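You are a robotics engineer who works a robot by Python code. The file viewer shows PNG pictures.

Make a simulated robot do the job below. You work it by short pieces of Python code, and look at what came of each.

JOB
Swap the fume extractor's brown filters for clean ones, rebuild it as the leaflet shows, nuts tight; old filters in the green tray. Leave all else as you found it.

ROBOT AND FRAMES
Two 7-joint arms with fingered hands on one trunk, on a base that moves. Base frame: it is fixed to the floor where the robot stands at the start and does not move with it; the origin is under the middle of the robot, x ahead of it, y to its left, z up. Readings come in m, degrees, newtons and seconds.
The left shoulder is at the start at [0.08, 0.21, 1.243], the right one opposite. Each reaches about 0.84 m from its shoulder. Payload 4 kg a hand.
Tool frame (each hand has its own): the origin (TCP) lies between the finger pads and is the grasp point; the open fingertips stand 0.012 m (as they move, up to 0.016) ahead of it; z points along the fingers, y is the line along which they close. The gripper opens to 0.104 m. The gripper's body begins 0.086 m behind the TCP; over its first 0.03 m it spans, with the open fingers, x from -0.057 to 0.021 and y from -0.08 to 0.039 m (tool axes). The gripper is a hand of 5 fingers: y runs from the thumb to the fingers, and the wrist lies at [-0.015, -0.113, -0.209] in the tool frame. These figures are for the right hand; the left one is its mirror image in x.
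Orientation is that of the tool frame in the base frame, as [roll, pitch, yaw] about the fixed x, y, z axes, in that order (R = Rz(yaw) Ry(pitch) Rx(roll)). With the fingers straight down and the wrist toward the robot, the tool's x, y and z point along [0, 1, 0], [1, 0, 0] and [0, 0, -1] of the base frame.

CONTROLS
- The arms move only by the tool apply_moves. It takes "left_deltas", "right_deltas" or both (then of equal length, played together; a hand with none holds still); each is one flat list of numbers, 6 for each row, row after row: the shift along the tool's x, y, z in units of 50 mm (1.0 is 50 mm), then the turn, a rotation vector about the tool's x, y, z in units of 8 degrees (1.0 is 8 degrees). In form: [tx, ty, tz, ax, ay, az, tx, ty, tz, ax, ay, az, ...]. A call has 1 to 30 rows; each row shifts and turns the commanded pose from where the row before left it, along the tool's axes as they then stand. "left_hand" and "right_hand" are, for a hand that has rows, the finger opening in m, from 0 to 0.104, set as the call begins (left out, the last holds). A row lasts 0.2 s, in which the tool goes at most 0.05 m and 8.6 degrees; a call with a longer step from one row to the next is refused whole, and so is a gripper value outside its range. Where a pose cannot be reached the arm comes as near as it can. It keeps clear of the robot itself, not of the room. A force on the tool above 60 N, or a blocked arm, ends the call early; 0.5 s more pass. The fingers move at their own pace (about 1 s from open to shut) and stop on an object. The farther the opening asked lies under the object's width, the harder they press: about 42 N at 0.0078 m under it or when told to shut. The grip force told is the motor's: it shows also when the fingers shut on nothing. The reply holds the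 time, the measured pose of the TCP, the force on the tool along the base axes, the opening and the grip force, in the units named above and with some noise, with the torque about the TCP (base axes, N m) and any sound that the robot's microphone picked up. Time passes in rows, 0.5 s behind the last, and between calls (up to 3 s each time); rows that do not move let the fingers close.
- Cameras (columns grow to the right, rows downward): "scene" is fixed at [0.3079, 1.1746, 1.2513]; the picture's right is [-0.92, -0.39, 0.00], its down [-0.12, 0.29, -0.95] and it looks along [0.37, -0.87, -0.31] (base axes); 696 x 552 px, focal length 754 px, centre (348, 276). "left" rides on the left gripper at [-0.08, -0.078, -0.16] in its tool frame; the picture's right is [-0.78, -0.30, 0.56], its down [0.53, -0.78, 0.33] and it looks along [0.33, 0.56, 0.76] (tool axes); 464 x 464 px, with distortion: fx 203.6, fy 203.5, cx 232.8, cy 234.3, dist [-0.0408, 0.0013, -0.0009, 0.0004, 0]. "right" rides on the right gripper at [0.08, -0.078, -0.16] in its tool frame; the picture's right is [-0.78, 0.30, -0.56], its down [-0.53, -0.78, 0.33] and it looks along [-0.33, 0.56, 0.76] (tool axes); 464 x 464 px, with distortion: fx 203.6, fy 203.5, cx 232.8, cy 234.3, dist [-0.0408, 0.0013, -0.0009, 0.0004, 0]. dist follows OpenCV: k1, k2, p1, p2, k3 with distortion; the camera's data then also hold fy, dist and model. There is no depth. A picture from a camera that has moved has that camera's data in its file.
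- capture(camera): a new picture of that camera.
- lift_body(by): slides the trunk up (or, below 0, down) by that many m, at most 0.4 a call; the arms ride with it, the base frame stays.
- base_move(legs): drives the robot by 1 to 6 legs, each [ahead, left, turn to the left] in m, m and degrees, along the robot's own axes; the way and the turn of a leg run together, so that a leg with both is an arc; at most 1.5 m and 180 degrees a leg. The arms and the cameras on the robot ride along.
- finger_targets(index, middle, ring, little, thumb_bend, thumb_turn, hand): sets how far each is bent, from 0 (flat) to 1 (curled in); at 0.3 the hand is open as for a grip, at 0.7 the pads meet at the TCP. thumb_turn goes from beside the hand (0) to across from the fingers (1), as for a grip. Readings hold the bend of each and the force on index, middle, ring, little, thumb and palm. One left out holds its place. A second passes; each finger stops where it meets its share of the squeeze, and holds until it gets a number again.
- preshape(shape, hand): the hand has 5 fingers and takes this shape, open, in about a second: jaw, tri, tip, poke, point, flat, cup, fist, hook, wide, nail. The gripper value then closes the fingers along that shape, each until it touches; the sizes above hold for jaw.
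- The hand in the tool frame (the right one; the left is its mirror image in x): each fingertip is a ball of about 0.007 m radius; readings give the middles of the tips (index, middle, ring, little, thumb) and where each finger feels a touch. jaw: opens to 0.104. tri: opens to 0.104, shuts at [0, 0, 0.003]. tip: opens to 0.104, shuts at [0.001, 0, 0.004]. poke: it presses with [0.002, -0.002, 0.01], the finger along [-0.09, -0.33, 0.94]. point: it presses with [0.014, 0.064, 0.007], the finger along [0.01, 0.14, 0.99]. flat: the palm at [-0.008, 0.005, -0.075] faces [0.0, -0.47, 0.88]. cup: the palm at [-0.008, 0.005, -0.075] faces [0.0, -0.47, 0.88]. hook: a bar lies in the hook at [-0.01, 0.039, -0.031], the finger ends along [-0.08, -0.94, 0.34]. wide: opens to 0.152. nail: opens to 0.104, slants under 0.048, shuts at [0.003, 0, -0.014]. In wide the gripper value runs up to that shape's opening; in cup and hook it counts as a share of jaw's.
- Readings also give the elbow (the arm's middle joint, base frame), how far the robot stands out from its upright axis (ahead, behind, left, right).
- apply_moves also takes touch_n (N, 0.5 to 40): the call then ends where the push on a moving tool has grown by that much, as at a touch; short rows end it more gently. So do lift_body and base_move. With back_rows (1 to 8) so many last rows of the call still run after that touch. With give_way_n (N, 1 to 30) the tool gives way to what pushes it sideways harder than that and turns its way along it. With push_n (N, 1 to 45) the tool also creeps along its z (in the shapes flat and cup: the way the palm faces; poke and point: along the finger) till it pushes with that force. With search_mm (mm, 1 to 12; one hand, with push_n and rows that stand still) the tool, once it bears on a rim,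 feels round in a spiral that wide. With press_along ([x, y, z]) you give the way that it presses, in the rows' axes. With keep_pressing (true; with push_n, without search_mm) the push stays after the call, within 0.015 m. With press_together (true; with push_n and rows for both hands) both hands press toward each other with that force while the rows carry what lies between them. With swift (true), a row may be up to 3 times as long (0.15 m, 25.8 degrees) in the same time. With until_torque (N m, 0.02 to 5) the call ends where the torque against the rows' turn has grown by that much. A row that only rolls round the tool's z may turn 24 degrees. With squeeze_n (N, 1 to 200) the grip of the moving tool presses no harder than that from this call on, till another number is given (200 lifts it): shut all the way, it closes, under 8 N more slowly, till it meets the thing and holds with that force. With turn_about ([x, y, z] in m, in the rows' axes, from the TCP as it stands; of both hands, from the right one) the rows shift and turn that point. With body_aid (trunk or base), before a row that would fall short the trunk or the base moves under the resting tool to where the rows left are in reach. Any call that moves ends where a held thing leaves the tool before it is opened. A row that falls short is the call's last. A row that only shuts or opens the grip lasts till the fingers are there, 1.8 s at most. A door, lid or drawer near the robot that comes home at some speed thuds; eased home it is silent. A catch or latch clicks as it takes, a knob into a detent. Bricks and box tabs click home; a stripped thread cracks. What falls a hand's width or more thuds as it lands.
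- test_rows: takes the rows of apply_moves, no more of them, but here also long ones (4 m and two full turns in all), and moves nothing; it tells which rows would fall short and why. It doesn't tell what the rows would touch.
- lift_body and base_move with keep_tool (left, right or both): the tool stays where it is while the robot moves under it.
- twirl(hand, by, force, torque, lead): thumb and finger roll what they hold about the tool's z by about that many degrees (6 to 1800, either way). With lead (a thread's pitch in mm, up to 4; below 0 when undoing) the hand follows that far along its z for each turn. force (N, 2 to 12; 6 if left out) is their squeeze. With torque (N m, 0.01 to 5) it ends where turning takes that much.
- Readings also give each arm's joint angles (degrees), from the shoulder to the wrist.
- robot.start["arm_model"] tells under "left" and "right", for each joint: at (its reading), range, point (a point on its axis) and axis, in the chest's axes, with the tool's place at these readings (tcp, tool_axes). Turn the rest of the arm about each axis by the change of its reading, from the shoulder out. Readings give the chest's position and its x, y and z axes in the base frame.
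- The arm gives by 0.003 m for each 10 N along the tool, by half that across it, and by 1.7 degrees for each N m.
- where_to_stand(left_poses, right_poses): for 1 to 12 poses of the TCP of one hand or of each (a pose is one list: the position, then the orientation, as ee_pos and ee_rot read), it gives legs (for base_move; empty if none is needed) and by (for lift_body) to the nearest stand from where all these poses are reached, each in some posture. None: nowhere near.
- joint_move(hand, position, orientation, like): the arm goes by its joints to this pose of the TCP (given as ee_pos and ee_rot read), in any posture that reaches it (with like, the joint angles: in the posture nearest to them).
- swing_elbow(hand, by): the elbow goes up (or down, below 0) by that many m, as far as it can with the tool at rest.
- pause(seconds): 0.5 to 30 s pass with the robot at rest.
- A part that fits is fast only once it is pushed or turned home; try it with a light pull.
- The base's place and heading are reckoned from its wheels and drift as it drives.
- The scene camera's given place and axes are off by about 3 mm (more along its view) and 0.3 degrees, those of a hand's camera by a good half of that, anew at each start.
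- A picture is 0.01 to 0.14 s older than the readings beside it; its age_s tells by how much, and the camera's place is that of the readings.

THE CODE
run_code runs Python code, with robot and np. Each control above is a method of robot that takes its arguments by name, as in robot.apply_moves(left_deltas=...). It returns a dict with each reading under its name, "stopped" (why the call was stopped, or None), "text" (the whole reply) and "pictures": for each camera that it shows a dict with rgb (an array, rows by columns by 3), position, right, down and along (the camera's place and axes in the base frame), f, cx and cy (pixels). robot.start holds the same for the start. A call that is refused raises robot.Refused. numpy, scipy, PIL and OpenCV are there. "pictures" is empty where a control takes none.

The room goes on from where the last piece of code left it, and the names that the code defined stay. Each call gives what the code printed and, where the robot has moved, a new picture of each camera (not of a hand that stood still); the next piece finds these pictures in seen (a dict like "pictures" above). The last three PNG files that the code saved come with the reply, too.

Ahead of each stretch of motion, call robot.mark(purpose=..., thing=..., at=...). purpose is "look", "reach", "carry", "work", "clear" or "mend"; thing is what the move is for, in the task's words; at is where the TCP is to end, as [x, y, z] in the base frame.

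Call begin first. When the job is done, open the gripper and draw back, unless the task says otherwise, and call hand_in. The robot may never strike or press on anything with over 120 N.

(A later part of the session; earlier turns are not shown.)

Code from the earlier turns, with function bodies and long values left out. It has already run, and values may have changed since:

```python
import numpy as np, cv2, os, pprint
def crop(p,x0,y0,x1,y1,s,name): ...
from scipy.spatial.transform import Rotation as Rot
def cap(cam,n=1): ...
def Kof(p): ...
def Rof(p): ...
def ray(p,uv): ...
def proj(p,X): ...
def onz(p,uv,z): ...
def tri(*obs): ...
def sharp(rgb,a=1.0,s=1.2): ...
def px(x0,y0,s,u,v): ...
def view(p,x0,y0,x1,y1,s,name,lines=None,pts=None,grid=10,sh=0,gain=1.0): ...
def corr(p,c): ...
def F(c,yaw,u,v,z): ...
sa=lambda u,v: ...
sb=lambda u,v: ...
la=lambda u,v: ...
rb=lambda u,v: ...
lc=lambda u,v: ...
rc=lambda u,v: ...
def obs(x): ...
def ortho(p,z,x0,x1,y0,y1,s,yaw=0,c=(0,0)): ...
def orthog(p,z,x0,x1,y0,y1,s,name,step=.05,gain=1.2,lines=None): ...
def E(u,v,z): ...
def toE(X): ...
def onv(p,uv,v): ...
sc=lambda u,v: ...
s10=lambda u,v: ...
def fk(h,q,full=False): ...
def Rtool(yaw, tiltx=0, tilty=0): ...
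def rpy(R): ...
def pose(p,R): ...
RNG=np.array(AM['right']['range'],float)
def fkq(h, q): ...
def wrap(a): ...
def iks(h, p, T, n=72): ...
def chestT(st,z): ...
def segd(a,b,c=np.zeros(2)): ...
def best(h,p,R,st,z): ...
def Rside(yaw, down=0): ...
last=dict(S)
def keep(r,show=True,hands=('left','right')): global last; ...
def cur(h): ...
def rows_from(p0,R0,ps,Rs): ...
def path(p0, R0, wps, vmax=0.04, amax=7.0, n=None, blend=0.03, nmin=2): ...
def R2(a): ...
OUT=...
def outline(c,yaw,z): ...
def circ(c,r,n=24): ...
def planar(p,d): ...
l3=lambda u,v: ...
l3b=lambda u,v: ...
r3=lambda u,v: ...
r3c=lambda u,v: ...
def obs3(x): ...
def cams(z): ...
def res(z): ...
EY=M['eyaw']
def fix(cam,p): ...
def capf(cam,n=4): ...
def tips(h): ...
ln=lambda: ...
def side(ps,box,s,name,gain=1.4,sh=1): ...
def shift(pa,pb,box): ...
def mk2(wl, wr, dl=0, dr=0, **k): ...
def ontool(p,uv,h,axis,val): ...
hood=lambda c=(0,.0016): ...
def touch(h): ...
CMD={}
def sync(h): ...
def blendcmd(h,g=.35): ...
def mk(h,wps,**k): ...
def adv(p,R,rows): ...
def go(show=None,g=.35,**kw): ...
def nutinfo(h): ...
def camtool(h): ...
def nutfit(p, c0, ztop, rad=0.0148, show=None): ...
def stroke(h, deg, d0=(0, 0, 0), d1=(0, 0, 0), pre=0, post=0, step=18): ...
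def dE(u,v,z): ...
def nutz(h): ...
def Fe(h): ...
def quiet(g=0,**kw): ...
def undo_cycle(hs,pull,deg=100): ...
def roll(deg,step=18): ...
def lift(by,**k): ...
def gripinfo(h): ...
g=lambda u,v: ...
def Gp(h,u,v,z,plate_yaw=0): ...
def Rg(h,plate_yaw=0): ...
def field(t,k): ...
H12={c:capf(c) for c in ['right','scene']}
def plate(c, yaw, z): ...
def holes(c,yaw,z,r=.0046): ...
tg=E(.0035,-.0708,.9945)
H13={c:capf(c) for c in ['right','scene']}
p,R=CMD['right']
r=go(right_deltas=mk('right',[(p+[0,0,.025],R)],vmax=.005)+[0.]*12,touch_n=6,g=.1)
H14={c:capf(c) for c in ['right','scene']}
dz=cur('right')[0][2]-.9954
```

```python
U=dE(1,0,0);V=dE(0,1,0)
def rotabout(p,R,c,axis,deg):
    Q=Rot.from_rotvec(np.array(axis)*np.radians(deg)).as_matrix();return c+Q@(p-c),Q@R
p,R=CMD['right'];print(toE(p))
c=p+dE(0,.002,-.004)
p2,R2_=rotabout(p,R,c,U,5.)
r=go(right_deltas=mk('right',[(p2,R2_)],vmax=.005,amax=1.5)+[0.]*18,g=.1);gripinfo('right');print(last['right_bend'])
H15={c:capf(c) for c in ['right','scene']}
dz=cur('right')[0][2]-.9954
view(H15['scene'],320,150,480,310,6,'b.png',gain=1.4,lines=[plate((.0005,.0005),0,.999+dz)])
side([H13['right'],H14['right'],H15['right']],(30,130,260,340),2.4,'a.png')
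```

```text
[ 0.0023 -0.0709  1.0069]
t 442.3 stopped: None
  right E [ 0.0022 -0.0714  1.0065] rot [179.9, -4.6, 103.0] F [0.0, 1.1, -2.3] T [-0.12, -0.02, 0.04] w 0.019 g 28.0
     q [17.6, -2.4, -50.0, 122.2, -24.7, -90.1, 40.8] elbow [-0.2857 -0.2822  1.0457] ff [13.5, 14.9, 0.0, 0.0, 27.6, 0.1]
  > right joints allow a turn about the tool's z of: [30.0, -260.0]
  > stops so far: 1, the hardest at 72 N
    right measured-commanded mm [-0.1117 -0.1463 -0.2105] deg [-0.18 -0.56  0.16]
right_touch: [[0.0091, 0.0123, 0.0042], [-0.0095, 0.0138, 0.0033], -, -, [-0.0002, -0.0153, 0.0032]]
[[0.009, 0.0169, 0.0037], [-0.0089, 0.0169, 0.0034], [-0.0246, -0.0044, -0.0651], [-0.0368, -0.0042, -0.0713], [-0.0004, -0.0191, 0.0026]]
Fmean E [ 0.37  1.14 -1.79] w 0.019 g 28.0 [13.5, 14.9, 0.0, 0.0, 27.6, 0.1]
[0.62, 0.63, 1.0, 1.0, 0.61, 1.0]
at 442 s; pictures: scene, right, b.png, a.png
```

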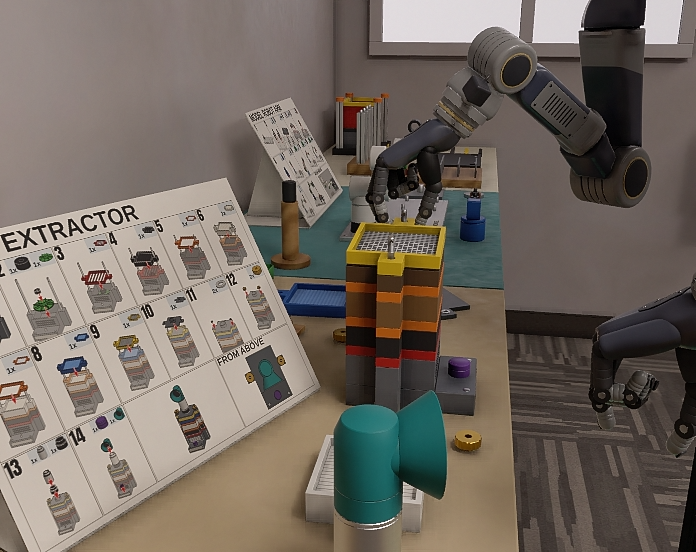

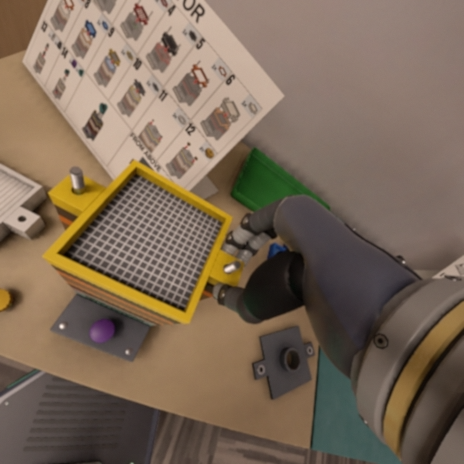

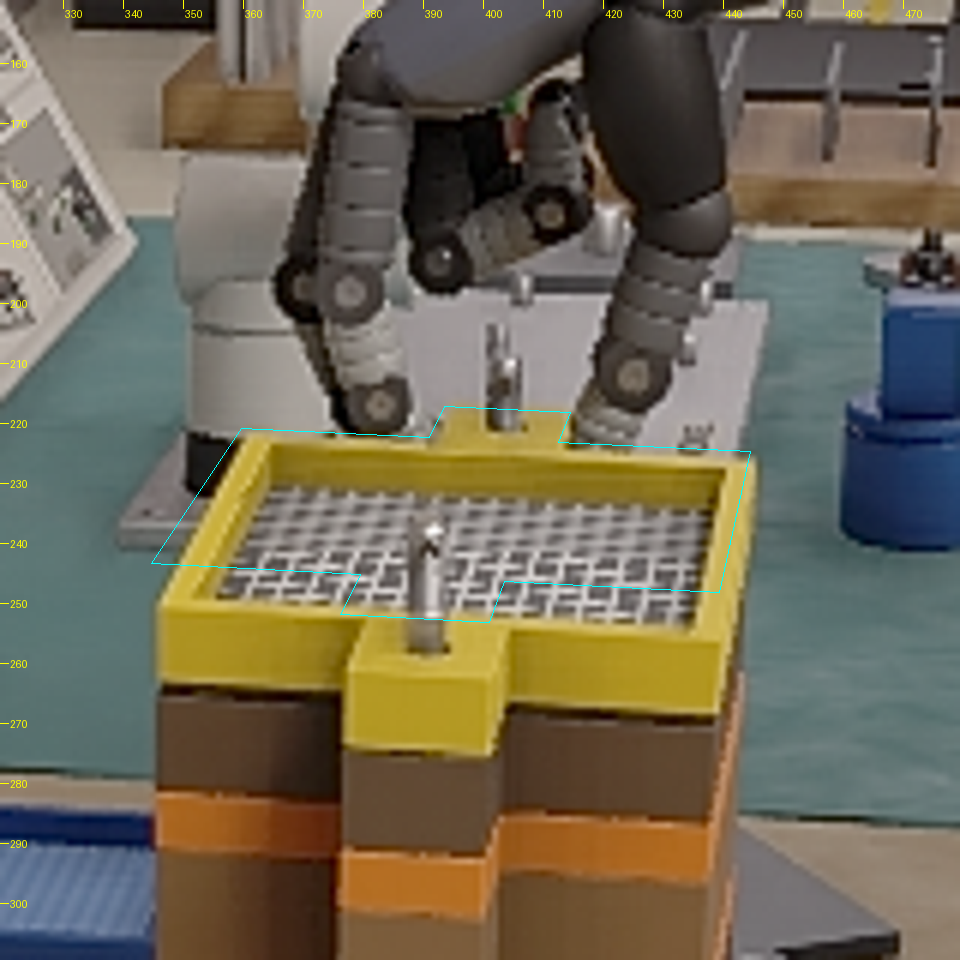

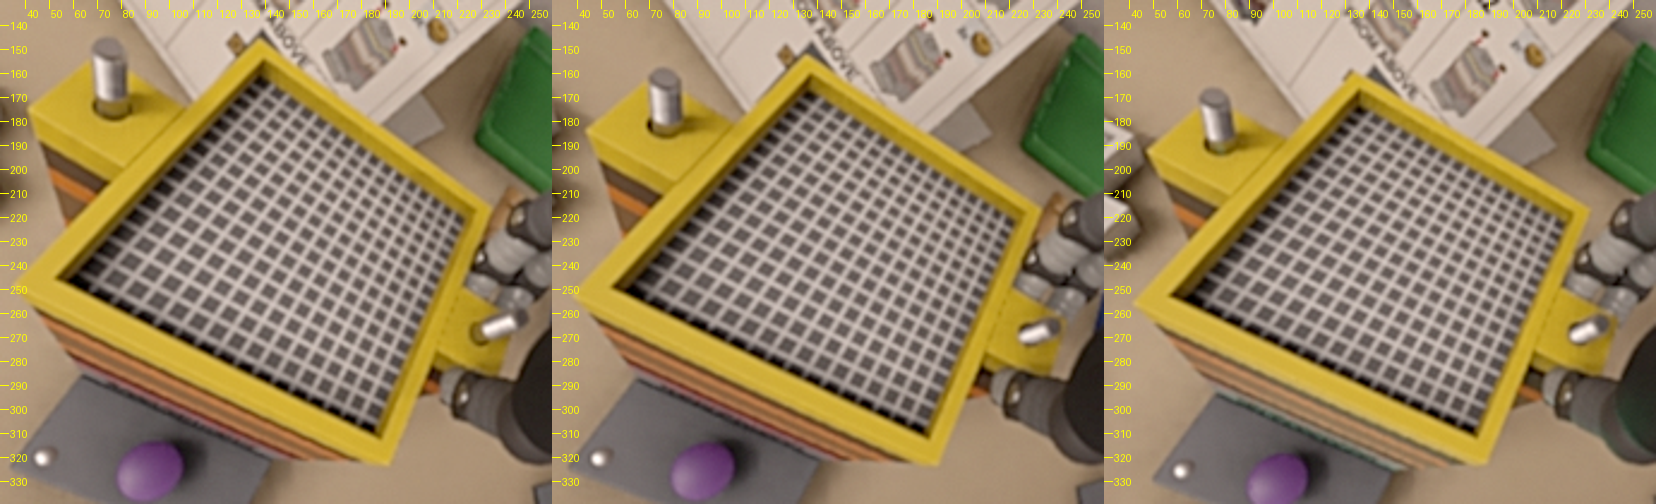

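```python
robot.mark(purpose='mend',thing='the yellow frame, cocked on its rods',at=list(CMD['right'][0]+[0,0,-.004]))
p,R=CMD['right']
r=go(right_deltas=mk('right',[(p+dE(0,.0003,-.004),R)],vmax=.003)+[0.]*18,g=.1);gripinfo('right');print(last['right_bend'])
H16={c:capf(c) for c in ['right','scene']}
dz=cur('right')[0][2]-.9954
view(H16['scene'],320,150,480,310,6,'b.png',gain=1.4,lines=[plate((.0005,.0005),0,.999+dz)])
side([H13['right'],H15['right'],H16['right']],(30,130,260,340),2.4,'a.png')
```

```text
t 443.6 stopped: None
  right E [ 0.0023 -0.0692  1.003 ] rot [179.9, -4.6, 102.9] F [0.8, -0.2, -0.9] T [-0.04, 0.0, 0.04] w 0.0193 g 27.8
     q [17.6, -2.9, -49.8, 121.6, -24.9, -89.0, 40.9] elbow [-0.29   -0.2834  1.0436] ff [13.5, 14.2, 0.0, 0.0, 27.9, 0.0]
  > right joints allow a turn about the tool's z of: [30.0, -260.0]
  > stops so far: 1, the hardest at 72 N
    right measured-commanded mm [-0.0212  1.7046  0.3106] deg [-0.16 -0.51  0.04]
right_touch: [[0.0095, 0.0125, 0.0041], [-0.0099, 0.0126, 0.0022], -, -, [0.0, -0.0146, 0.0024]]
[[0.009, 0.0169, 0.0037], [-0.0095, 0.0166, 0.0035], [-0.0253, -0.0051, -0.0659], [-0.0368, -0.0042, -0.0713], [-0.0004, -0.0191, 0.0026]]
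Fmean E [ 0.28 -0.3  -0.95] w 0.0193 g 27.8 [13.5, 14.2, 0.0, 0.0, 27.9, 0.0]
[0.62, 0.63, 1.0, 1.0, 0.61, 1.0]
at 444 s; pictures: scene, right, b.png, a.png
```

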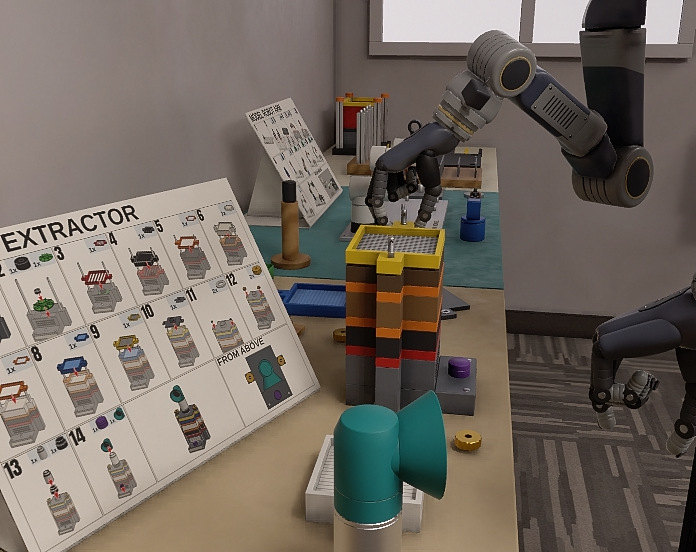

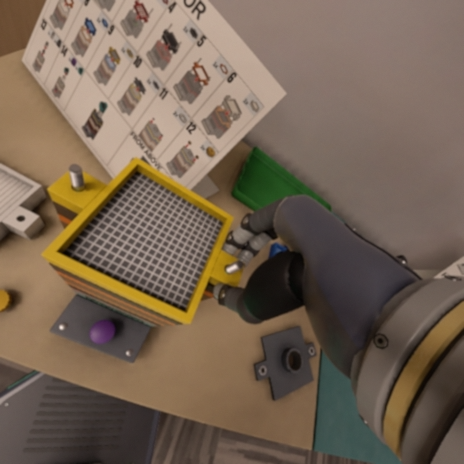

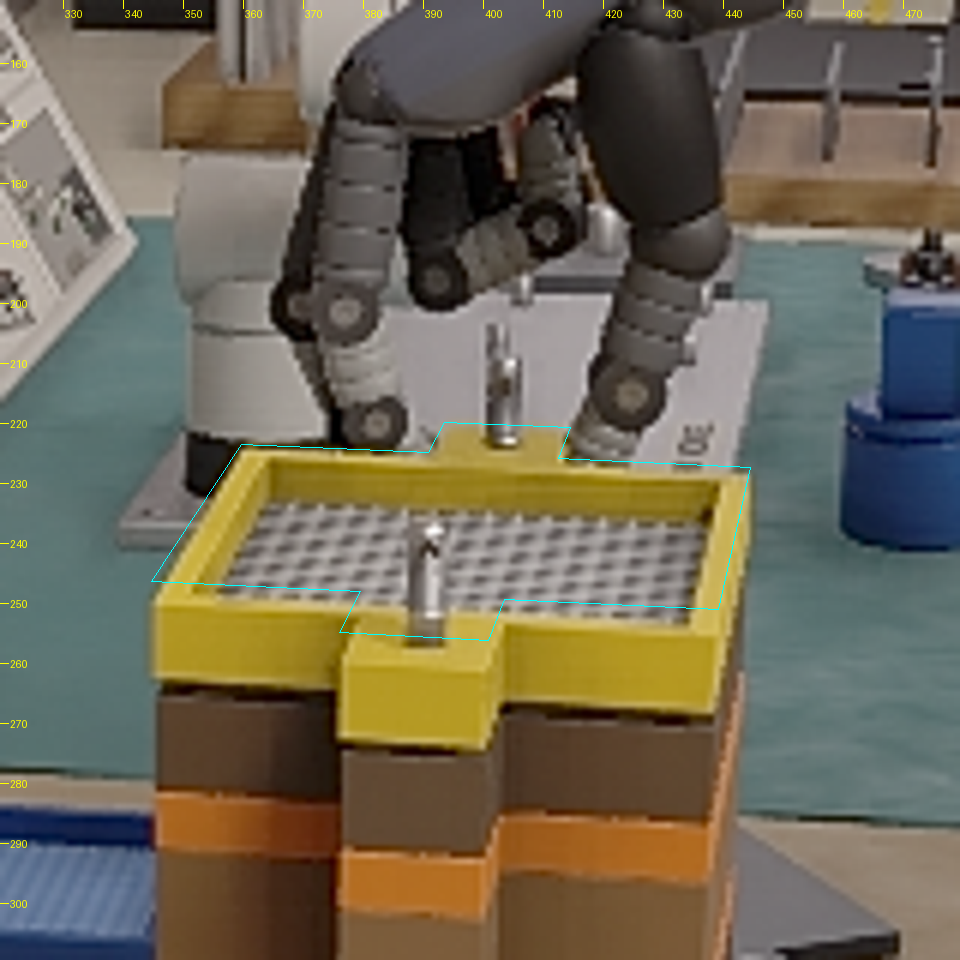

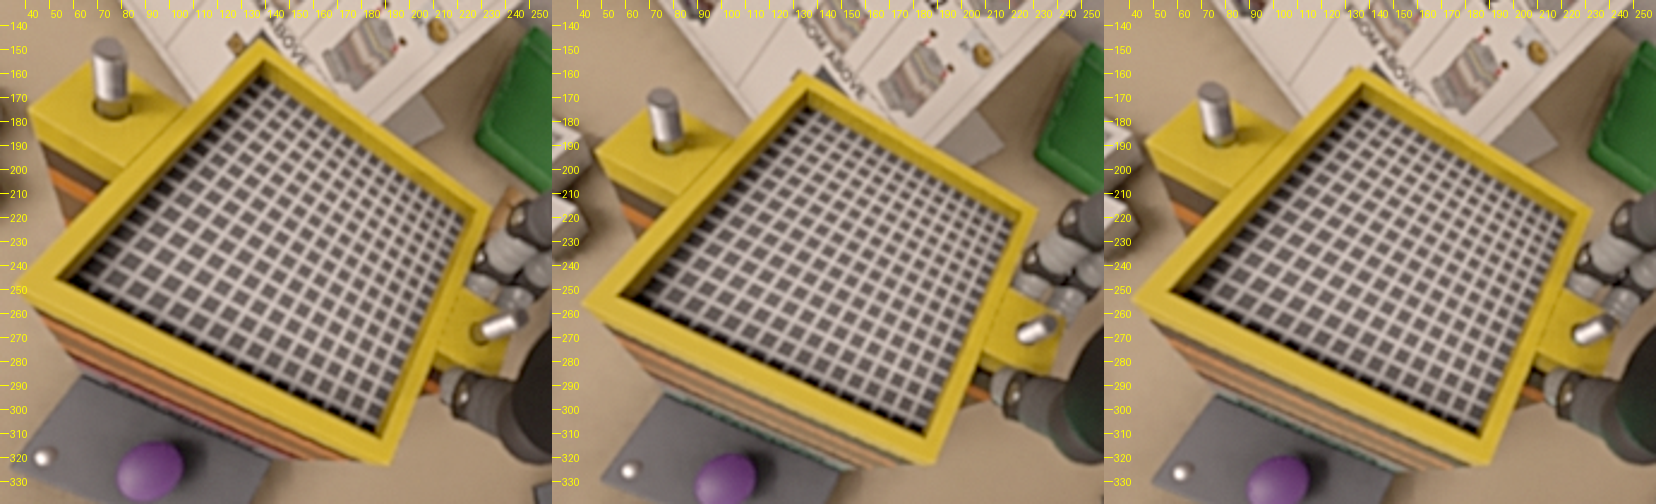

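```python
from scipy.optimize import least_squares
from scipy.ndimage import map_coordinates, gaussian_filter
RE=Rot.from_euler('z',EY,degrees=True).as_matrix()
A_=.055;e_=.014;L_=.083
def segs(th):
    # silhouette edges seen by the right camera; plate frame: origin at the middle of the top face
    return [((A_,-.050,0),(A_,.051,0)),((.051,A_,0),(.018,A_,0)),((e_,.059,0),(e_,.064,0)),((.011,L_,0),(-.011,L_,0)),
            ((-.020,A_,0),(-.051,A_,0)),((-e_,.080,-th),(-e_,.070,-th)),((-A_,.050,-th),(-A_,-.035,-th)),((-.051,-A_,0),(-.026,-A_,0)),((.034,-A_,0),(.051,-A_,0))]
def PT(x): return E(*x[:3]),RE@Rot.from_rotvec(np.radians(x[3:])).as_matrix()
def pfit(p,x0,th,S=None,rng=(4,3,2,1.5),prior=(.004,3),verbose=True,fixed=()):
    img=np.dstack([gaussian_filter(p['rgb'][...,c].astype(float),.6) for c in range(3)])
    S=S or segs(th);pts=[];dirs=[]
    for a,b in S:
        a=np.array(a);b=np.array(b);n=max(2,int(np.linalg.norm(b-a)/.003))
        for t in np.linspace(0,1,n): pts.append(a+t*(b-a));dirs.append((b-a)/np.linalg.norm(b-a))
    pts=np.array(pts);dirs=np.array(dirs);x=np.array(x0,float);x0=x.copy()
    sc=np.r_[[prior[0]]*3,[prior[1]]*3].astype(float)
    for i in fixed: sc[i]*=1e-3
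    for r in rng:
        c,R=PT(x);uv=proj(p,c+pts@R.T);t=proj(p,c+(pts+dirs*.001)@R.T)-uv;t/=np.linalg.norm(t,axis=1)[:,None];nn=np.c_[-t[:,1],t[:,0]]
        s=np.arange(-r-.5,r+.51,.125);Q=uv[:,None]+s[None,:,None]*nn[:,None]
        I=np.stack([map_coordinates(img[...,k],[Q[...,1],Q[...,0]],order=3,mode='nearest') for k in range(3)],-1)
        G=np.linalg.norm(I[:,8:]-I[:,:-8],axis=2);sg=s[4:-4];j=G.argmax(1);g=G.max(1)
        ok=(j>0)&(j<len(sg)-1)&(g>4)&(uv.min(1)>3)&(uv[:,0]<img.shape[1]-4)&(uv[:,1]<img.shape[0]-4);tg=uv+sg[j][:,None]*nn
        def res(z):
            c,R=PT(x0+z*sc);return np.r_[((proj(p,c+pts[ok]@R.T)-tg[ok])*nn[ok]).sum(1),z*.3]
        o=least_squares(res,(x-x0)/sc,loss='soft_l1',f_scale=.25);x=x0+o.x*sc
    e=o.fun[:-6]
    if verbose: print('  fit mm',(x[:3]*1e3).round(1),'deg',x[3:].round(2),'n',ok.sum(),'/',len(ok),'med %.2f px'%np.median(abs(e)))
    return x
def camtool(p,h='right'):
    q=p['raw'];s=1 if h=='right' else -1
    if 'MNT' not in globals(): globals()['MNT']={}
    return np.array(q['position']),Rof(q).T
# mount of the right camera in the tool frame, from the start data
st=robot.start
def mount(h):
    q=st['pictures'][h];P=np.array(st[h+'_ee_pos']);R=Rot.from_euler('xyz',st[h+'_ee_rot'],degrees=True).as_matrix()
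    return R.T@(np.array(q['position'])-P),R.T@Rof(q).T
MNT={h:mount(h) for h in ('left','right')};print(MNT['right'])
def toolof(p,h='right'):
    q=p['raw'];t,Q=MNT[h];R=Rof(q).T@Q.T;return np.array(q['position'])-R@t,R
def intool(p,x,h='right'):
    P,R=toolof(p,h);c,Rp=PT(x);return R.T@(c-P),R.T@Rp
def drawfit(p,x,th,box,s,name,**k):
    c,R=PT(x);O=np.c_[OUT,np.zeros(len(OUT))]
    view(p,*box,s,name,lines=[c+O@R.T,c+(O-[0,0,th])@R.T]+[c+circ((0,sg*.069,0),.0046)@R.T for sg in (1,-1)],**k)
def relinfo(rel):
    t,Q=rel;R0=Rtool(0).T@RE
    return 'ear in tool mm %s  rot(u,v,z) %s'%(((t+Q@np.array([0,-.069,0]))*1e3).round(1),np.degrees(Rot.from_matrix(R0.T@Q).as_rotvec()).round(2))
for H,x0 in [(H12,(0,0,.999,0,0,0)),(H13,(0,0,.999,0,0,0)),(H14,(0,0,1.005,-4,0,0)),(H15,(0,0,1.005,-4,0,0)),(H16,(0,0,1.004,-2.3,0,0))]:
    x=pfit(H['right'],x0,.017);print('   ',relinfo(intool(H['right'],x)), toE(toolof(H['right'])[0]))
drawfit(H16['right'],x,.017,(30,130,260,340),4.5,'a.png')
```

```text
(array([ 0.0799, -0.0783, -0.1592]), array([[-0.7772, -0.5342, -0.3326],
       [ 0.2948, -0.776 ,  0.5575],
       [-0.556 ,  0.3352,  0.7606]]))
  fit mm [ -0.5   0.3 999.6] deg [ 0.06  0.02 -0.06] n 107 / 107 med 0.13 px
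    ear in tool mm [ 3.3 -2.4 22.6]  rot(u,v,z) [ 0.21 -0.41  0.03] [ 0.0019 -0.0719  1.0221]
  fit mm [ -0.1   1.4 999.4] deg [-0.4   0.16 -0.31] n 104 / 107 med 0.13 px
    ear in tool mm [ 3.1 -2.2 -5.3]  rot(u,v,z) [-0.29 -0.31 -0.08] [ 0.0016 -0.0707  0.9945]
  fit mm [   0.2    2.  1006.6] deg [-4.62 -0.05 -0.23] n 104 / 107 med 0.11 px
    ear in tool mm [ 3.6 -2.5 -4.9]  rot(u,v,z) [-4.34 -0.61 -0.17] [ 0.0025 -0.0703  1.0073]
  fit mm [   0.4    0.9 1005.7] deg [-4.39 -0.02 -0.29] n 104 / 107 med 0.14 px
    ear in tool mm [ 4.3 -2.3 -4.5]  rot(u,v,z) [-8.88 -0.17 -0.33] [ 0.0023 -0.0719  1.0061]
  fit mm [   1.6    1.9 1004.2] deg [-2.31  0.02 -0.33] n 103 / 107 med 0.12 px
    ear in tool mm [ 3.5 -2.2 -4.9]  rot(u,v,z) [-6.93 -0.09 -0.36] [ 0.0035 -0.0702  1.0018]
at 444 s; pictures: a.png
```

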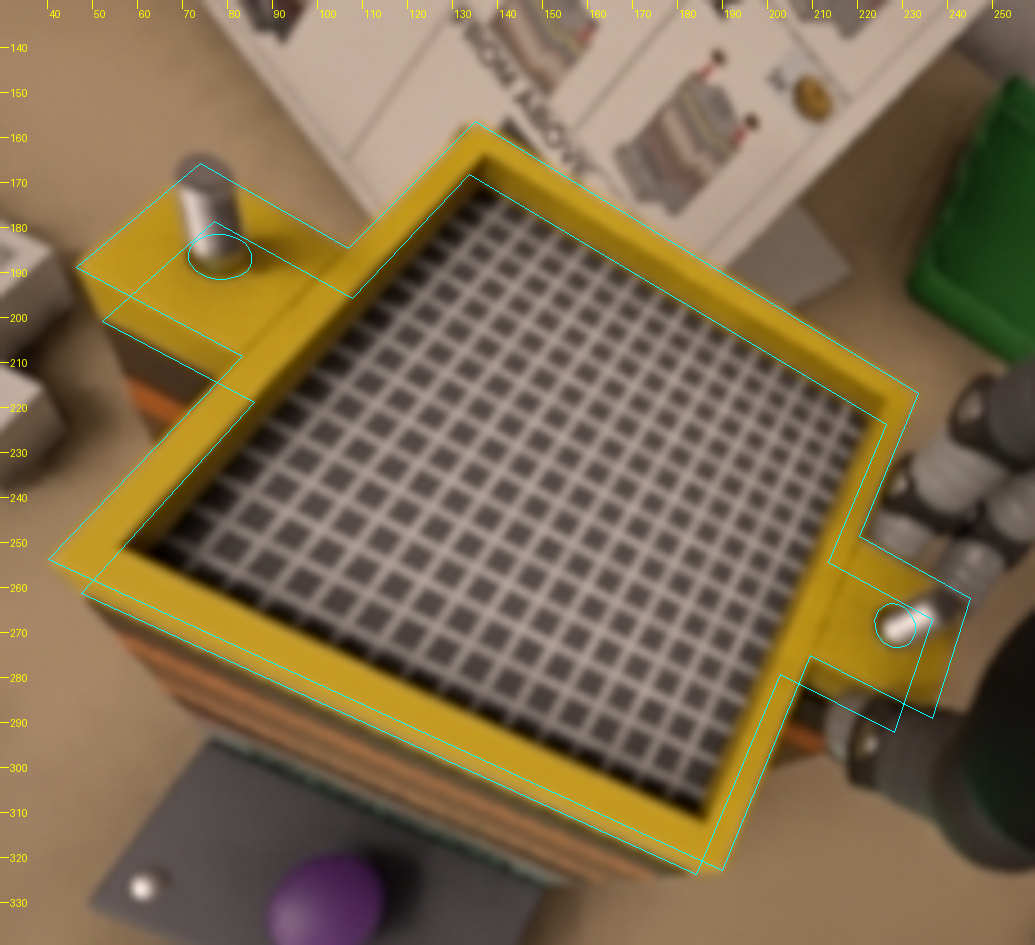

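```python
robot.mark(purpose='carry',thing='the yellow frame',at=list(E(-.02,-.25,.813)))
p,R=CMD['right']
p2,R2_=rotabout(p,R,p+dE(0,.002,-.004),U,3.)
r=go(right_deltas=mk('right',[(p2,R2_)],n=2)+mk.__call__('right',[(p,R)],n=2)[:0]+rows_from(p2,R2_,*path(p2,R2_,[(p2+[0,0,.022],R2_)],vmax=.005))+[0.]*12,squeeze_n=40,touch_n=3,g=.1);gripinfo('right');print(last['right_bend'])
H17={c:capf(c) for c in ['right','scene']}
rel=intool(H16['right'],x)
def guess(p,rel):
    P,R=toolof(p);c=P+R@rel[0];return np.r_[toE(c),np.degrees(Rot.from_matrix(RE.T@R@rel[1]).as_rotvec())]
x=pfit(H17['right'],guess(H17['right'],rel),.017);rel=intool(H17['right'],x);print(relinfo(rel))
drawfit(H17['right'],x,.017,(30,130,260,340),4,'a.png');drawfit(H17['scene'],x,.017,(320,150,480,310),6,'b.png',gain=1.4)
```

```text
t 444.6 stopped: stopped in row 2 (right hand): the force on the tool changed by as much as was asked; the commanded pose now lies on the row's line, as far along as the tool got
  right E [ 0.0025 -0.0715  1.0024] rot [-179.6, -5.4, 102.5] F [2.5, -5.7, -1.5] T [-0.07, -0.03, -0.3] w 0.0156 g 39.9
     q [18.1, -3.3, -49.4, 121.8, -24.3, -88.6, 40.8] elbow [-0.2918 -0.284   1.0439] ff [21.3, 20.0, 0.0, 0.1, 39.5, 0.0]
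  > right joints allow a turn about the tool's z of: [30.0, -260.0]
  > stops so far: 1, the hardest at 72 N
  > stopped in row 2 (right hand): the force on the tool changed by as much as was asked; the commanded pose now lies on the row's line, as far along as the tool got
right_touch: [[0.0122, 0.0125, 0.0038], [-0.0048, 0.0143, 0.0034], -, -, [0.0008, -0.0155, 0.0031]]
[[0.012, 0.0155, 0.0043], [-0.0052, 0.0175, 0.0032], [-0.0253, -0.0051, -0.0659], [-0.0368, -0.0042, -0.0713], [0.0005, -0.0189, 0.0034]]
Fmean E [ 0.28 -0.3  -0.95] w 0.0156 g 39.9 [21.3, 20.0, 0.0, 0.1, 39.5, 0.0]
[0.62, 0.63, 1.0, 1.0, 0.61, 1.0]
  fit mm [   1.3    0.4 1004.2] deg [-2.15 -0.49 -0.04] n 104 / 107 med 0.12 px
ear in tool mm [ 5.7 -3.1 -4.8]  rot(u,v,z) [-7.46 -0.86  0.4 ]
at 445 s; pictures: scene, right, a.png, b.png
```

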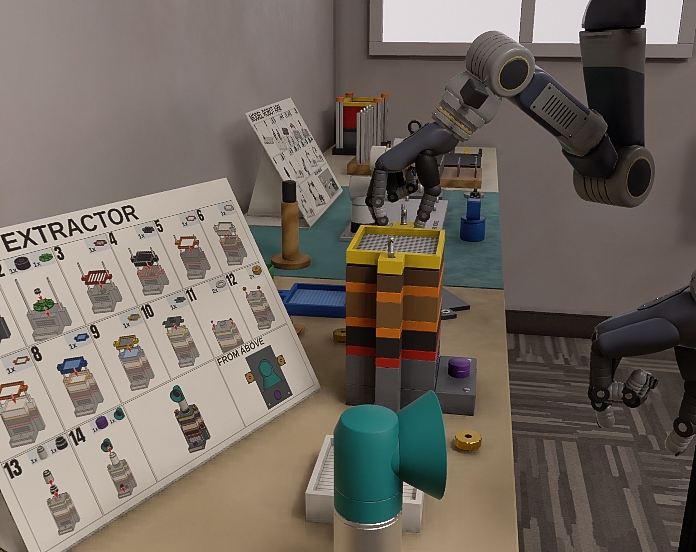

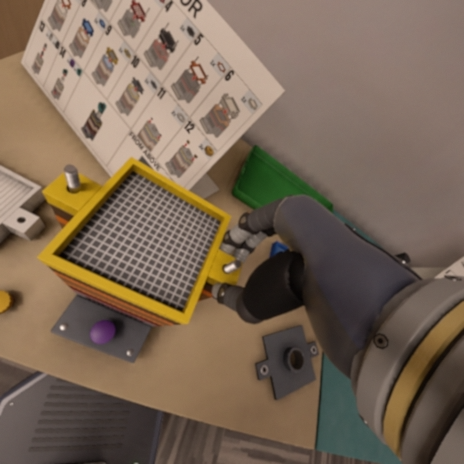

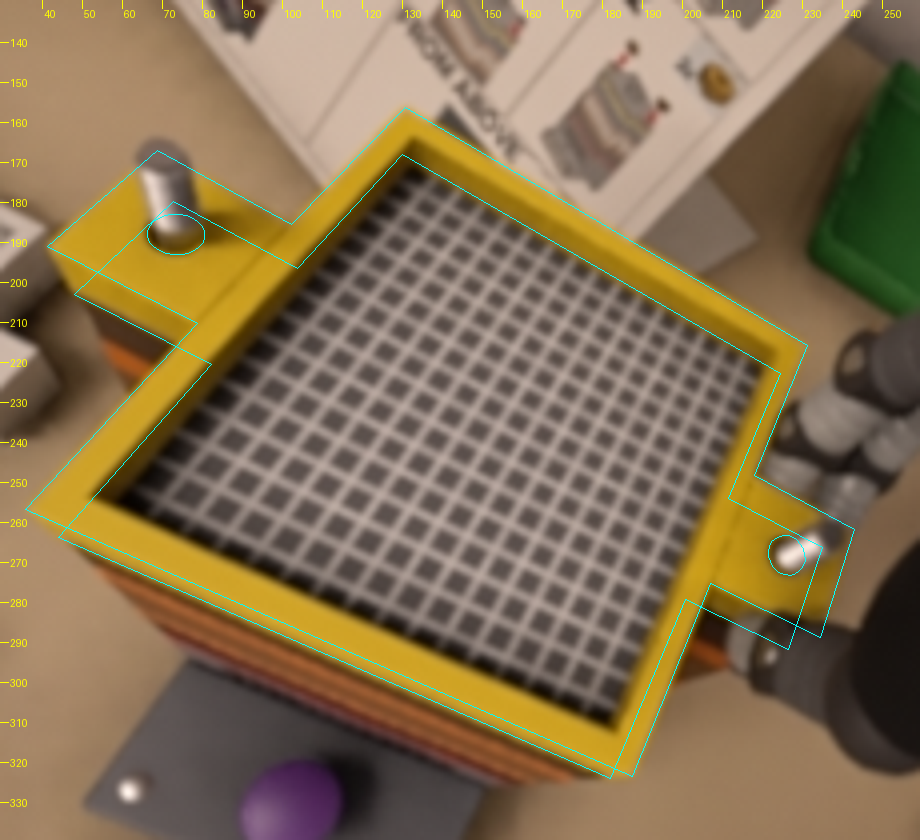

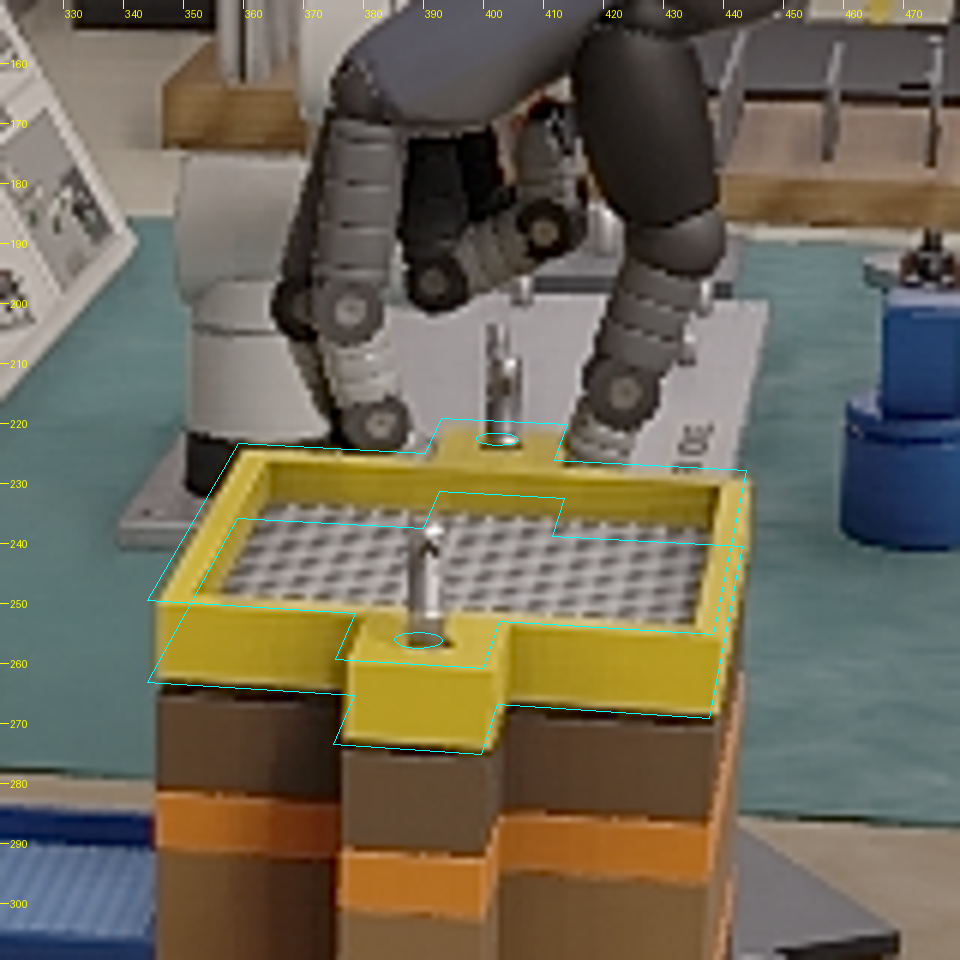

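```python
robot.mark(purpose='mend',thing='the yellow frame, pushed against its rods',at=list(p2))
r=go(right_deltas=[0.]*12+mk('right',[(p2,R2_)],n=2)+[0.]*18,squeeze_n=26,right_hand=0.,g=.1);gripinfo('right');print(last['right_bend'])
H18={c:capf(c) for c in ['right','scene']}
x=pfit(H18['right'],guess(H18['right'],rel),.017);rel=intool(H18['right'],x);print(relinfo(rel))
drawfit(H18['right'],x,.017,(30,130,260,340),4,'a.png')
```

```text
t 446.0 stopped: None
  right E [ 0.0018 -0.0696  1.0021] rot [180.0, -7.8, 103.6] F [0.6, -1.9, -1.4] T [-0.09, -0.04, -0.04] w 0.0179 g 25.8
     q [19.0, -5.9, -47.8, 122.8, -22.7, -85.0, 38.7] elbow [-0.3049 -0.2789  1.0476] ff [14.5, 13.1, 0.0, 0.0, 26.9, 0.0]
  > right joints allow a turn about the tool's z of: [30.0, -260.0]
  > stops so far: 1, the hardest at 72 N
    right measured-commanded mm [-0.5207  1.3427 -0.5103] deg [ 0.03 -0.32  0.73]
right_touch: [[0.008, 0.0139, 0.0043], [-0.0092, 0.0132, 0.0046], -, -, [-0.0008, -0.0155, 0.0026]]
[[0.0081, 0.0176, 0.004], [-0.0092, 0.018, 0.0047], [-0.0253, -0.0051, -0.0659], [-0.0368, -0.0042, -0.0713], [-0.0007, -0.0188, 0.003]]
Fmean E [ 0.43 -2.15 -1.56] w 0.0179 g 25.8 [14.5, 13.1, 0.0, 0.0, 26.9, 0.0]
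[0.62, 0.62, 1.0, 1.0, 0.62, 1.0]
  fit mm [   0.6    1.5 1007.5] deg [-2.48  3.   -0.42] n 94 / 107 med 0.17 px
ear in tool mm [ 4.6 -2.5 -7.7]  rot(u,v,z) [-10.06   2.98  -1.24]
at 446 s; pictures: scene, a.png
```

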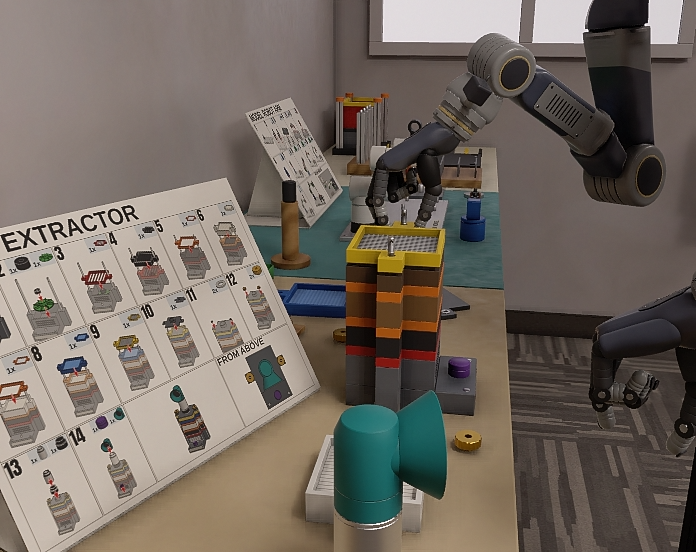

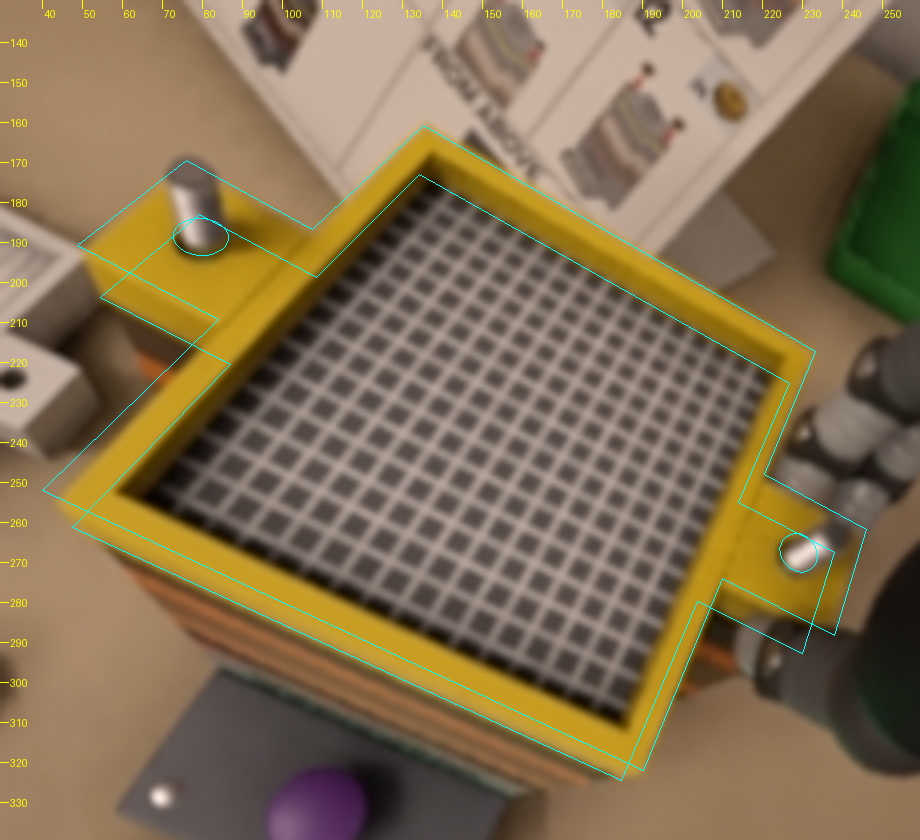

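```python
x=pfit(H18['right'],(0.001,.001,1.004,-2.3,0,0),.017);rel=intool(H18['right'],x);print(relinfo(rel))
RL=Rtool(0,tilty=-30);zl=RL[:,2]
def Lp(zc,u=.0012,v=.0725): return E(u+.001,v,zc)-RL@np.array([0,0,.004])   # left TCP for a pinch whose contact is at height zc
c,Rp=PT(x);le=c+Rp@np.array([0,.0715,-.0085]);print('left ear',toE(le))
LG=Lp(le[2])
sync('left');print(toE(CMD['left'][0]))
rl=mk('left',[(E(-.13,.20,1.04),Rtool(-15,tilty=-18)),(LG-zl*.045,RL)],vmax=.04,amax=6,blend=.05)
print(len(rl)//6,robot.test_rows(left_deltas=rl)['text'])
st=(np.array(last['chest position']),np.array(last['chest axes']).T)
for s_ in iks('left',st[1].T@(LG-st[0]),st[1].T@RL,18):
    if s_[2]>0: print(s_[0],s_[1].round(0),round(s_[2]),toE(st[0]+st[1]@s_[3]))
print(RNG)
```

```text
fit mm [   0.6    0.8 1005.3] deg [-1.61  0.55 -0.02] n 102 / 107 med 0.13 px
ear in tool mm [ 3.4 -2.2 -4.6]  rot(u,v,z) [-9.2   0.56 -0.68]
left ear [0.0005 0.072  0.9948]
[-0.2367  0.2992  0.9319]
11 left hand would fall short: row 5 (row 5: the arm would meet the robot's body; short by 0.012 m and 2.0 degrees; another posture of the arm reaches the last pose; with body_aid the robot looks for a place from which the rows are in reach)
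left fingertips at the last pose, as now bent (base frame): [[0.605, 0.417, 1.033], [0.565, 0.442, 1.073], [0.558, 0.459, 1.072], [0.553, 0.471, 1.073], [0.547, 0.405, 1.035]]
-140.0 [-35. 102. 147. 110. 141.  68.  74.] 0 [-0.0982  0.0258  1.422 ]
-140.0 [ -35.  102.  147.  110.  -39.  -68. -106.] 0 [-0.0982  0.0258  1.422 ]
-120.0 [-48.  92. 134. 110. 148.  77.  88.] 13 [-0.1235 -0.0382  1.3648]
-120.0 [-48.  92. 134. 110. -32. -77. -92.] 13 [-0.1235 -0.0382  1.3648]
-100.0 [-58.  79. 123. 110. 157.  85. 103.] 7 [-0.1625 -0.0775  1.2946]
-100.0 [-58.  79. 123. 110. -23. -85. -77.] 24 [-0.1625 -0.0775  1.2946]
-80.0 [-66.  64. 114. 110. -12. -90. -62.] 25 [-0.2106 -0.0875  1.2199]
-60.0 [-73.  49. 106. 110.  -0. -92. -45.] 23 [-0.262  -0.067   1.1497]
-40.0 [-78.  33.  99. 110.  11. -90. -29.] 25 [-0.3105 -0.0183  1.0924]
-40.0 [102. -33. -81. 110.  11. -90. -29.] 5 [-0.3105 -0.0183  1.0924]
-20.0 [ -81.   17.   90.  110. -158.   85.  167.] 5 [-0.3502  0.0525  1.055 ]
-20.0 [-81.  17.  90. 110.  22. -85. -13.] 26 [-0.3502  0.0525  1.055 ]
-20.0 [  99.  -17.  -90.  110. -158.   85.  167.] 5 [-0.3502  0.0525  1.055 ]
-20.0 [ 99. -17. -90. 110.  22. -85. -13.] 8 [-0.3502  0.0525  1.055 ]
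0.0 [ -3.   2.   0. 110.  32. -78.   1.] 37 [-0.3764  0.137   1.0419]
20.0 [  76.   17.  -90.  110. -141.   68. -165.] 7 [-0.3858  0.225   1.0548]
20.0 [ 76.  17. -90. 110.  39. -68.  15.] 31 [-0.3858  0.225   1.0548]
20.0 [-104.  -17.   90.  110. -141.   68. -165.] 3 [-0.3858  0.225   1.0548]
20.0 [-104.  -17.   90.  110.   39.  -68.   15.] 3 [-0.3858  0.225   1.0548]
40.0 [  73.   33.  -99.  110. -136.   57. -151.] 21 [-0.3774  0.3059  1.0922]
40.0 [ 73.  33. -99. 110.  44. -57.  29.] 34 [-0.3774  0.3059  1.0922]
40.0 [-107.  -33.   81.  110. -136.   57. -151.] 0 [-0.3774  0.3059  1.0922]
40.0 [-107.  -33.   81.  110.   44.  -57.   29.] 0 [-0.3774  0.3059  1.0922]
60.0 [  68.   49. -106.  110. -134.   46. -136.] 30 [-0.3522  0.3698  1.1493]
60.0 [  68.   49. -106.  110.   46.  -46.   44.] 37 [-0.3522  0.3698  1.1493]
80.0 [  61.   64. -114.  110. -136.   34. -118.] 28 [-0.3132  0.4092  1.2195]
80.0 [  61.   64. -114.  110.   44.  -34.   62.] 33 [-0.3132  0.4092  1.2195]
100.0 [  53.   79. -123.  110. -149.   24.  -91.] 15 [-0.2651  0.4192  1.2943]
100.0 [  53.   79. -123.  110.   31.  -24.   89.] 24 [-0.2651  0.4192  1.2943]
120.0 [  43.   92. -134.  110.    1.  -19.  134.] 13 [-0.2137  0.3986  1.3645]
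140.0 [  30.  102. -147.  110.  150.   23.   -1.] 0 [-0.1652  0.35    1.4218]
[[-107.  107.]
 [ -66.  124.]
 [-147.  147.]
 [   2.  147.]
 [-164.  164.]
 [-115.  115.]
 [-172.  172.]]
at 446 s; pictures: scene
```

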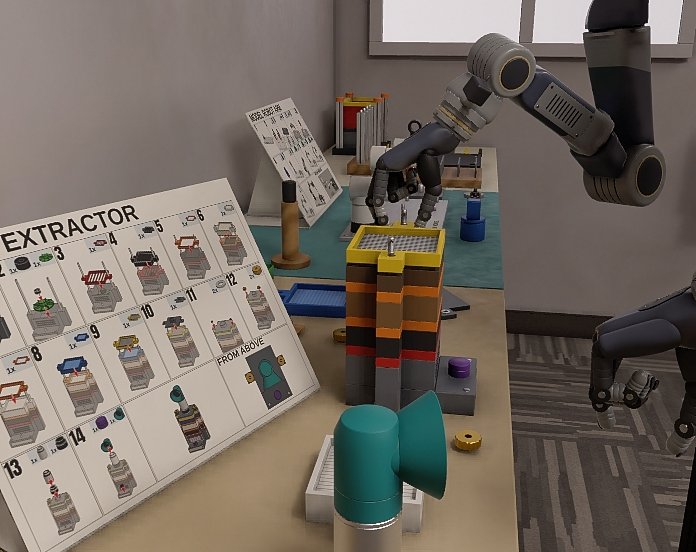

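```python
LG=Lp(.9940)
for mid,Rm in [((-.12,.23,.99),Rtool(-25,tilty=-8)),((-.11,.22,1.0),Rtool(-20,tilty=-15)),((-.09,.19,1.02),Rtool(-20,tilty=-15)),((-.12,.22,.98),Rtool(-15,tilty=-18))]:
    rl=mk('left',[(E(*mid),Rm),(LG-zl*.045,RL)],vmax=.04,amax=6,blend=.05)
    print(mid,len(rl)//6,robot.test_rows(left_deltas=rl)['text'].split('\n')[0])
rl=mk('left',[(LG-zl*.045,RL)],vmax=.04,amax=6,blend=.05);print(len(rl)//6,robot.test_rows(left_deltas=rl)['text'].split('\n')[0])
```

```text
(-0.12, 0.23, 0.99) 11 left hand would fall short: row 5 (row 5: the arm would meet the robot's body; short by 0.006 m and 1.0 degrees; another posture of the arm reaches the last pose; with body_aid the robot looks for a place from which the rows are in reach)
(-0.11, 0.22, 1.0) 10 left hand would fall short: row 6 (row 6: the arm would meet the robot's body; short by 0.012 m and 2.0 degrees; another posture of the arm reaches the last pose; with body_aid the robot looks for a place from which the rows are in reach)
(-0.09, 0.19, 1.02) 11 left hand would fall short: row 5 (row 5: the arm would meet the robot's body; short by 0.01 m and 1.0 degrees; another posture of the arm reaches the last pose; with body_aid the robot looks for a place from which the rows are in reach)
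(-0.12, 0.22, 0.98) 11 left hand would fall short: row 9, 10, 11 (row 9: the arm would meet the robot's body; short by 0.038 m and 4.0 degrees; another posture of the arm reaches the last pose; with body_aid the robot looks for a place from which the rows are in reach)
10 left hand would fall short: row 8, 9, 10 (row 8: the arm would meet the robot's body; short by 0.028 m and 4.0 degrees; another posture of the arm reaches the last pose; with body_aid the robot looks for a place from which the rows are in reach)
at 446 s; pictures: scene
```

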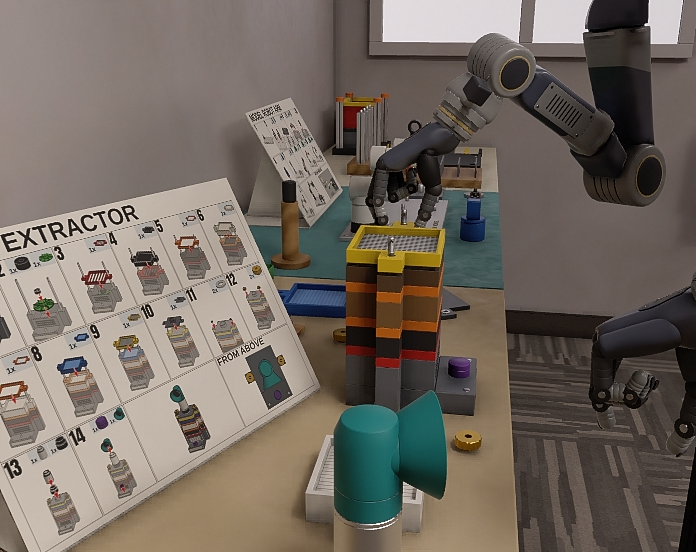

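```python
def chest(): return np.array(last['chest position']),np.array(last['chest axes']).T
def sols(h,p,R,n=36,mmin=5):
    c,Rc=chest();return [s for s in iks(h,Rc.T@(p-c),Rc.T@R,n) if s[2]>mmin and s[1][1]>-25 and s[1][5]<0 and -20<=s[0]<=120]
def jpath(h,q0,q1,n=10):
    c,Rc=chest()
    for t in np.linspace(0,1,n+1):
        q=np.array(q0)*(1-t)+np.array(q1)*t;p,T,sh,el,w=fkq(h,q);T=Rc@T
        print('%.1f'%t,'tcp',toE(c+Rc@p).round(3),'z',(RE.T@T[:,2]).round(2),'y',(RE.T@T[:,1]).round(2),'wrist',toE(c+Rc@w).round(3),'elbow',toE(c+Rc@el).round(3))
LH=LG-zl*.06
q0=last['left_joint angles']
for s_ in sols('left',LH,RL): print(s_[0],s_[1].round(0),round(s_[2]))
qt=[s_ for s_ in sols('left',LH,RL) if s_[0]==50][0][1]
jpath('left',q0,qt)
```

```text
-20.0 [-55.  20.  68. 114.  22. -98. -12.] 17
-10.0 [-39.  12.  47. 114.  29. -95.  -4.] 20
0.0 [  4.   9.   0. 114.  34. -90.   3.] 25
10.0 [ 46.  12. -47. 114.  40. -85.   9.] 30
20.0 [ 62.  20. -68. 114.  44. -79.  16.] 33
30.0 [ 68.  28. -79. 114.  48. -73.  22.] 33
40.0 [ 70.  36. -86. 114.  52. -67.  27.] 33
50.0 [ 70.  44. -92. 114.  55. -60.  33.] 33
60.0 [ 70.  53. -97. 114.  57. -53.  39.] 33
70.0 [  68.   61. -101.  114.   59.  -46.   45.] 33
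80.0 [  66.   69. -106.  114.   59.  -39.   51.] 33
90.0 [  63.   77. -111.  114.   59.  -32.   58.] 33
100.0 [  60.   85. -115.  114.   56.  -25.   68.] 32
110.0 [  56.   92. -121.  114.   48.  -18.   82.] 26
120.0 [  51.   99. -127.  114.   29.  -13.  107.] 20
0.0 tcp [-0.24   0.297  0.933] z [ 0.    0.01 -1.  ] y [ 0.82 -0.58 -0.  ] wrist [-0.324  0.373  1.142] elbow [-0.528  0.392  1.362]
0.1 tcp [-0.204  0.266  0.942] z [ 0.01 -0.08 -1.  ] y [ 0.8  -0.6   0.05] wrist [-0.286  0.362  1.143] elbow [-0.513  0.401  1.337]
0.2 tcp [-0.173  0.236  0.952] z [-0.01 -0.15 -0.99] y [ 0.79 -0.61  0.09] wrist [-0.252  0.348  1.148] elbow [-0.497  0.408  1.311]
0.3 tcp [-0.148  0.21   0.963] z [-0.03 -0.2  -0.98] y [ 0.79 -0.61  0.1 ] wrist [-0.222  0.332  1.154] elbow [-0.48   0.412  1.286]
0.4 tcp [-0.124  0.186  0.975] z [-0.05 -0.24 -0.97] y [ 0.8  -0.59  0.1 ] wrist [-0.195  0.315  1.162] elbow [-0.462  0.412  1.261]
0.5 tcp [-0.103  0.165  0.986] z [-0.07 -0.27 -0.96] y [ 0.83 -0.56  0.1 ] wrist [-0.172  0.297  1.172] elbow [-0.444  0.41   1.236]
0.6 tcp [-0.081  0.148  0.998] z [-0.08 -0.3  -0.95] y [ 0.86 -0.5   0.08] wrist [-0.154  0.28   1.183] elbow [-0.426  0.404  1.213]
0.7 tcp [-0.06   0.132  1.011] z [-0.09 -0.34 -0.94] y [ 0.91 -0.42  0.07] wrist [-0.138  0.263  1.194] elbow [-0.409  0.395  1.19 ]
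0.8 tcp [-0.039  0.12   1.024] z [-0.07 -0.39 -0.92] y [ 0.95 -0.3   0.05] wrist [-0.126  0.248  1.204] elbow [-0.392  0.383  1.168]
0.9 tcp [-0.018  0.11   1.037] z [-0.05 -0.44 -0.9 ] y [ 0.99 -0.16  0.03] wrist [-0.117  0.234  1.214] elbow [-0.378  0.368  1.147]
1.0 tcp [0.002 0.105 1.049] z [-0.   -0.5  -0.87] y [1. 0. 0.] wrist [-0.111  0.222  1.223] elbow [-0.365  0.351  1.128]
at 446 s; pictures: none, as the robot has not moved
```

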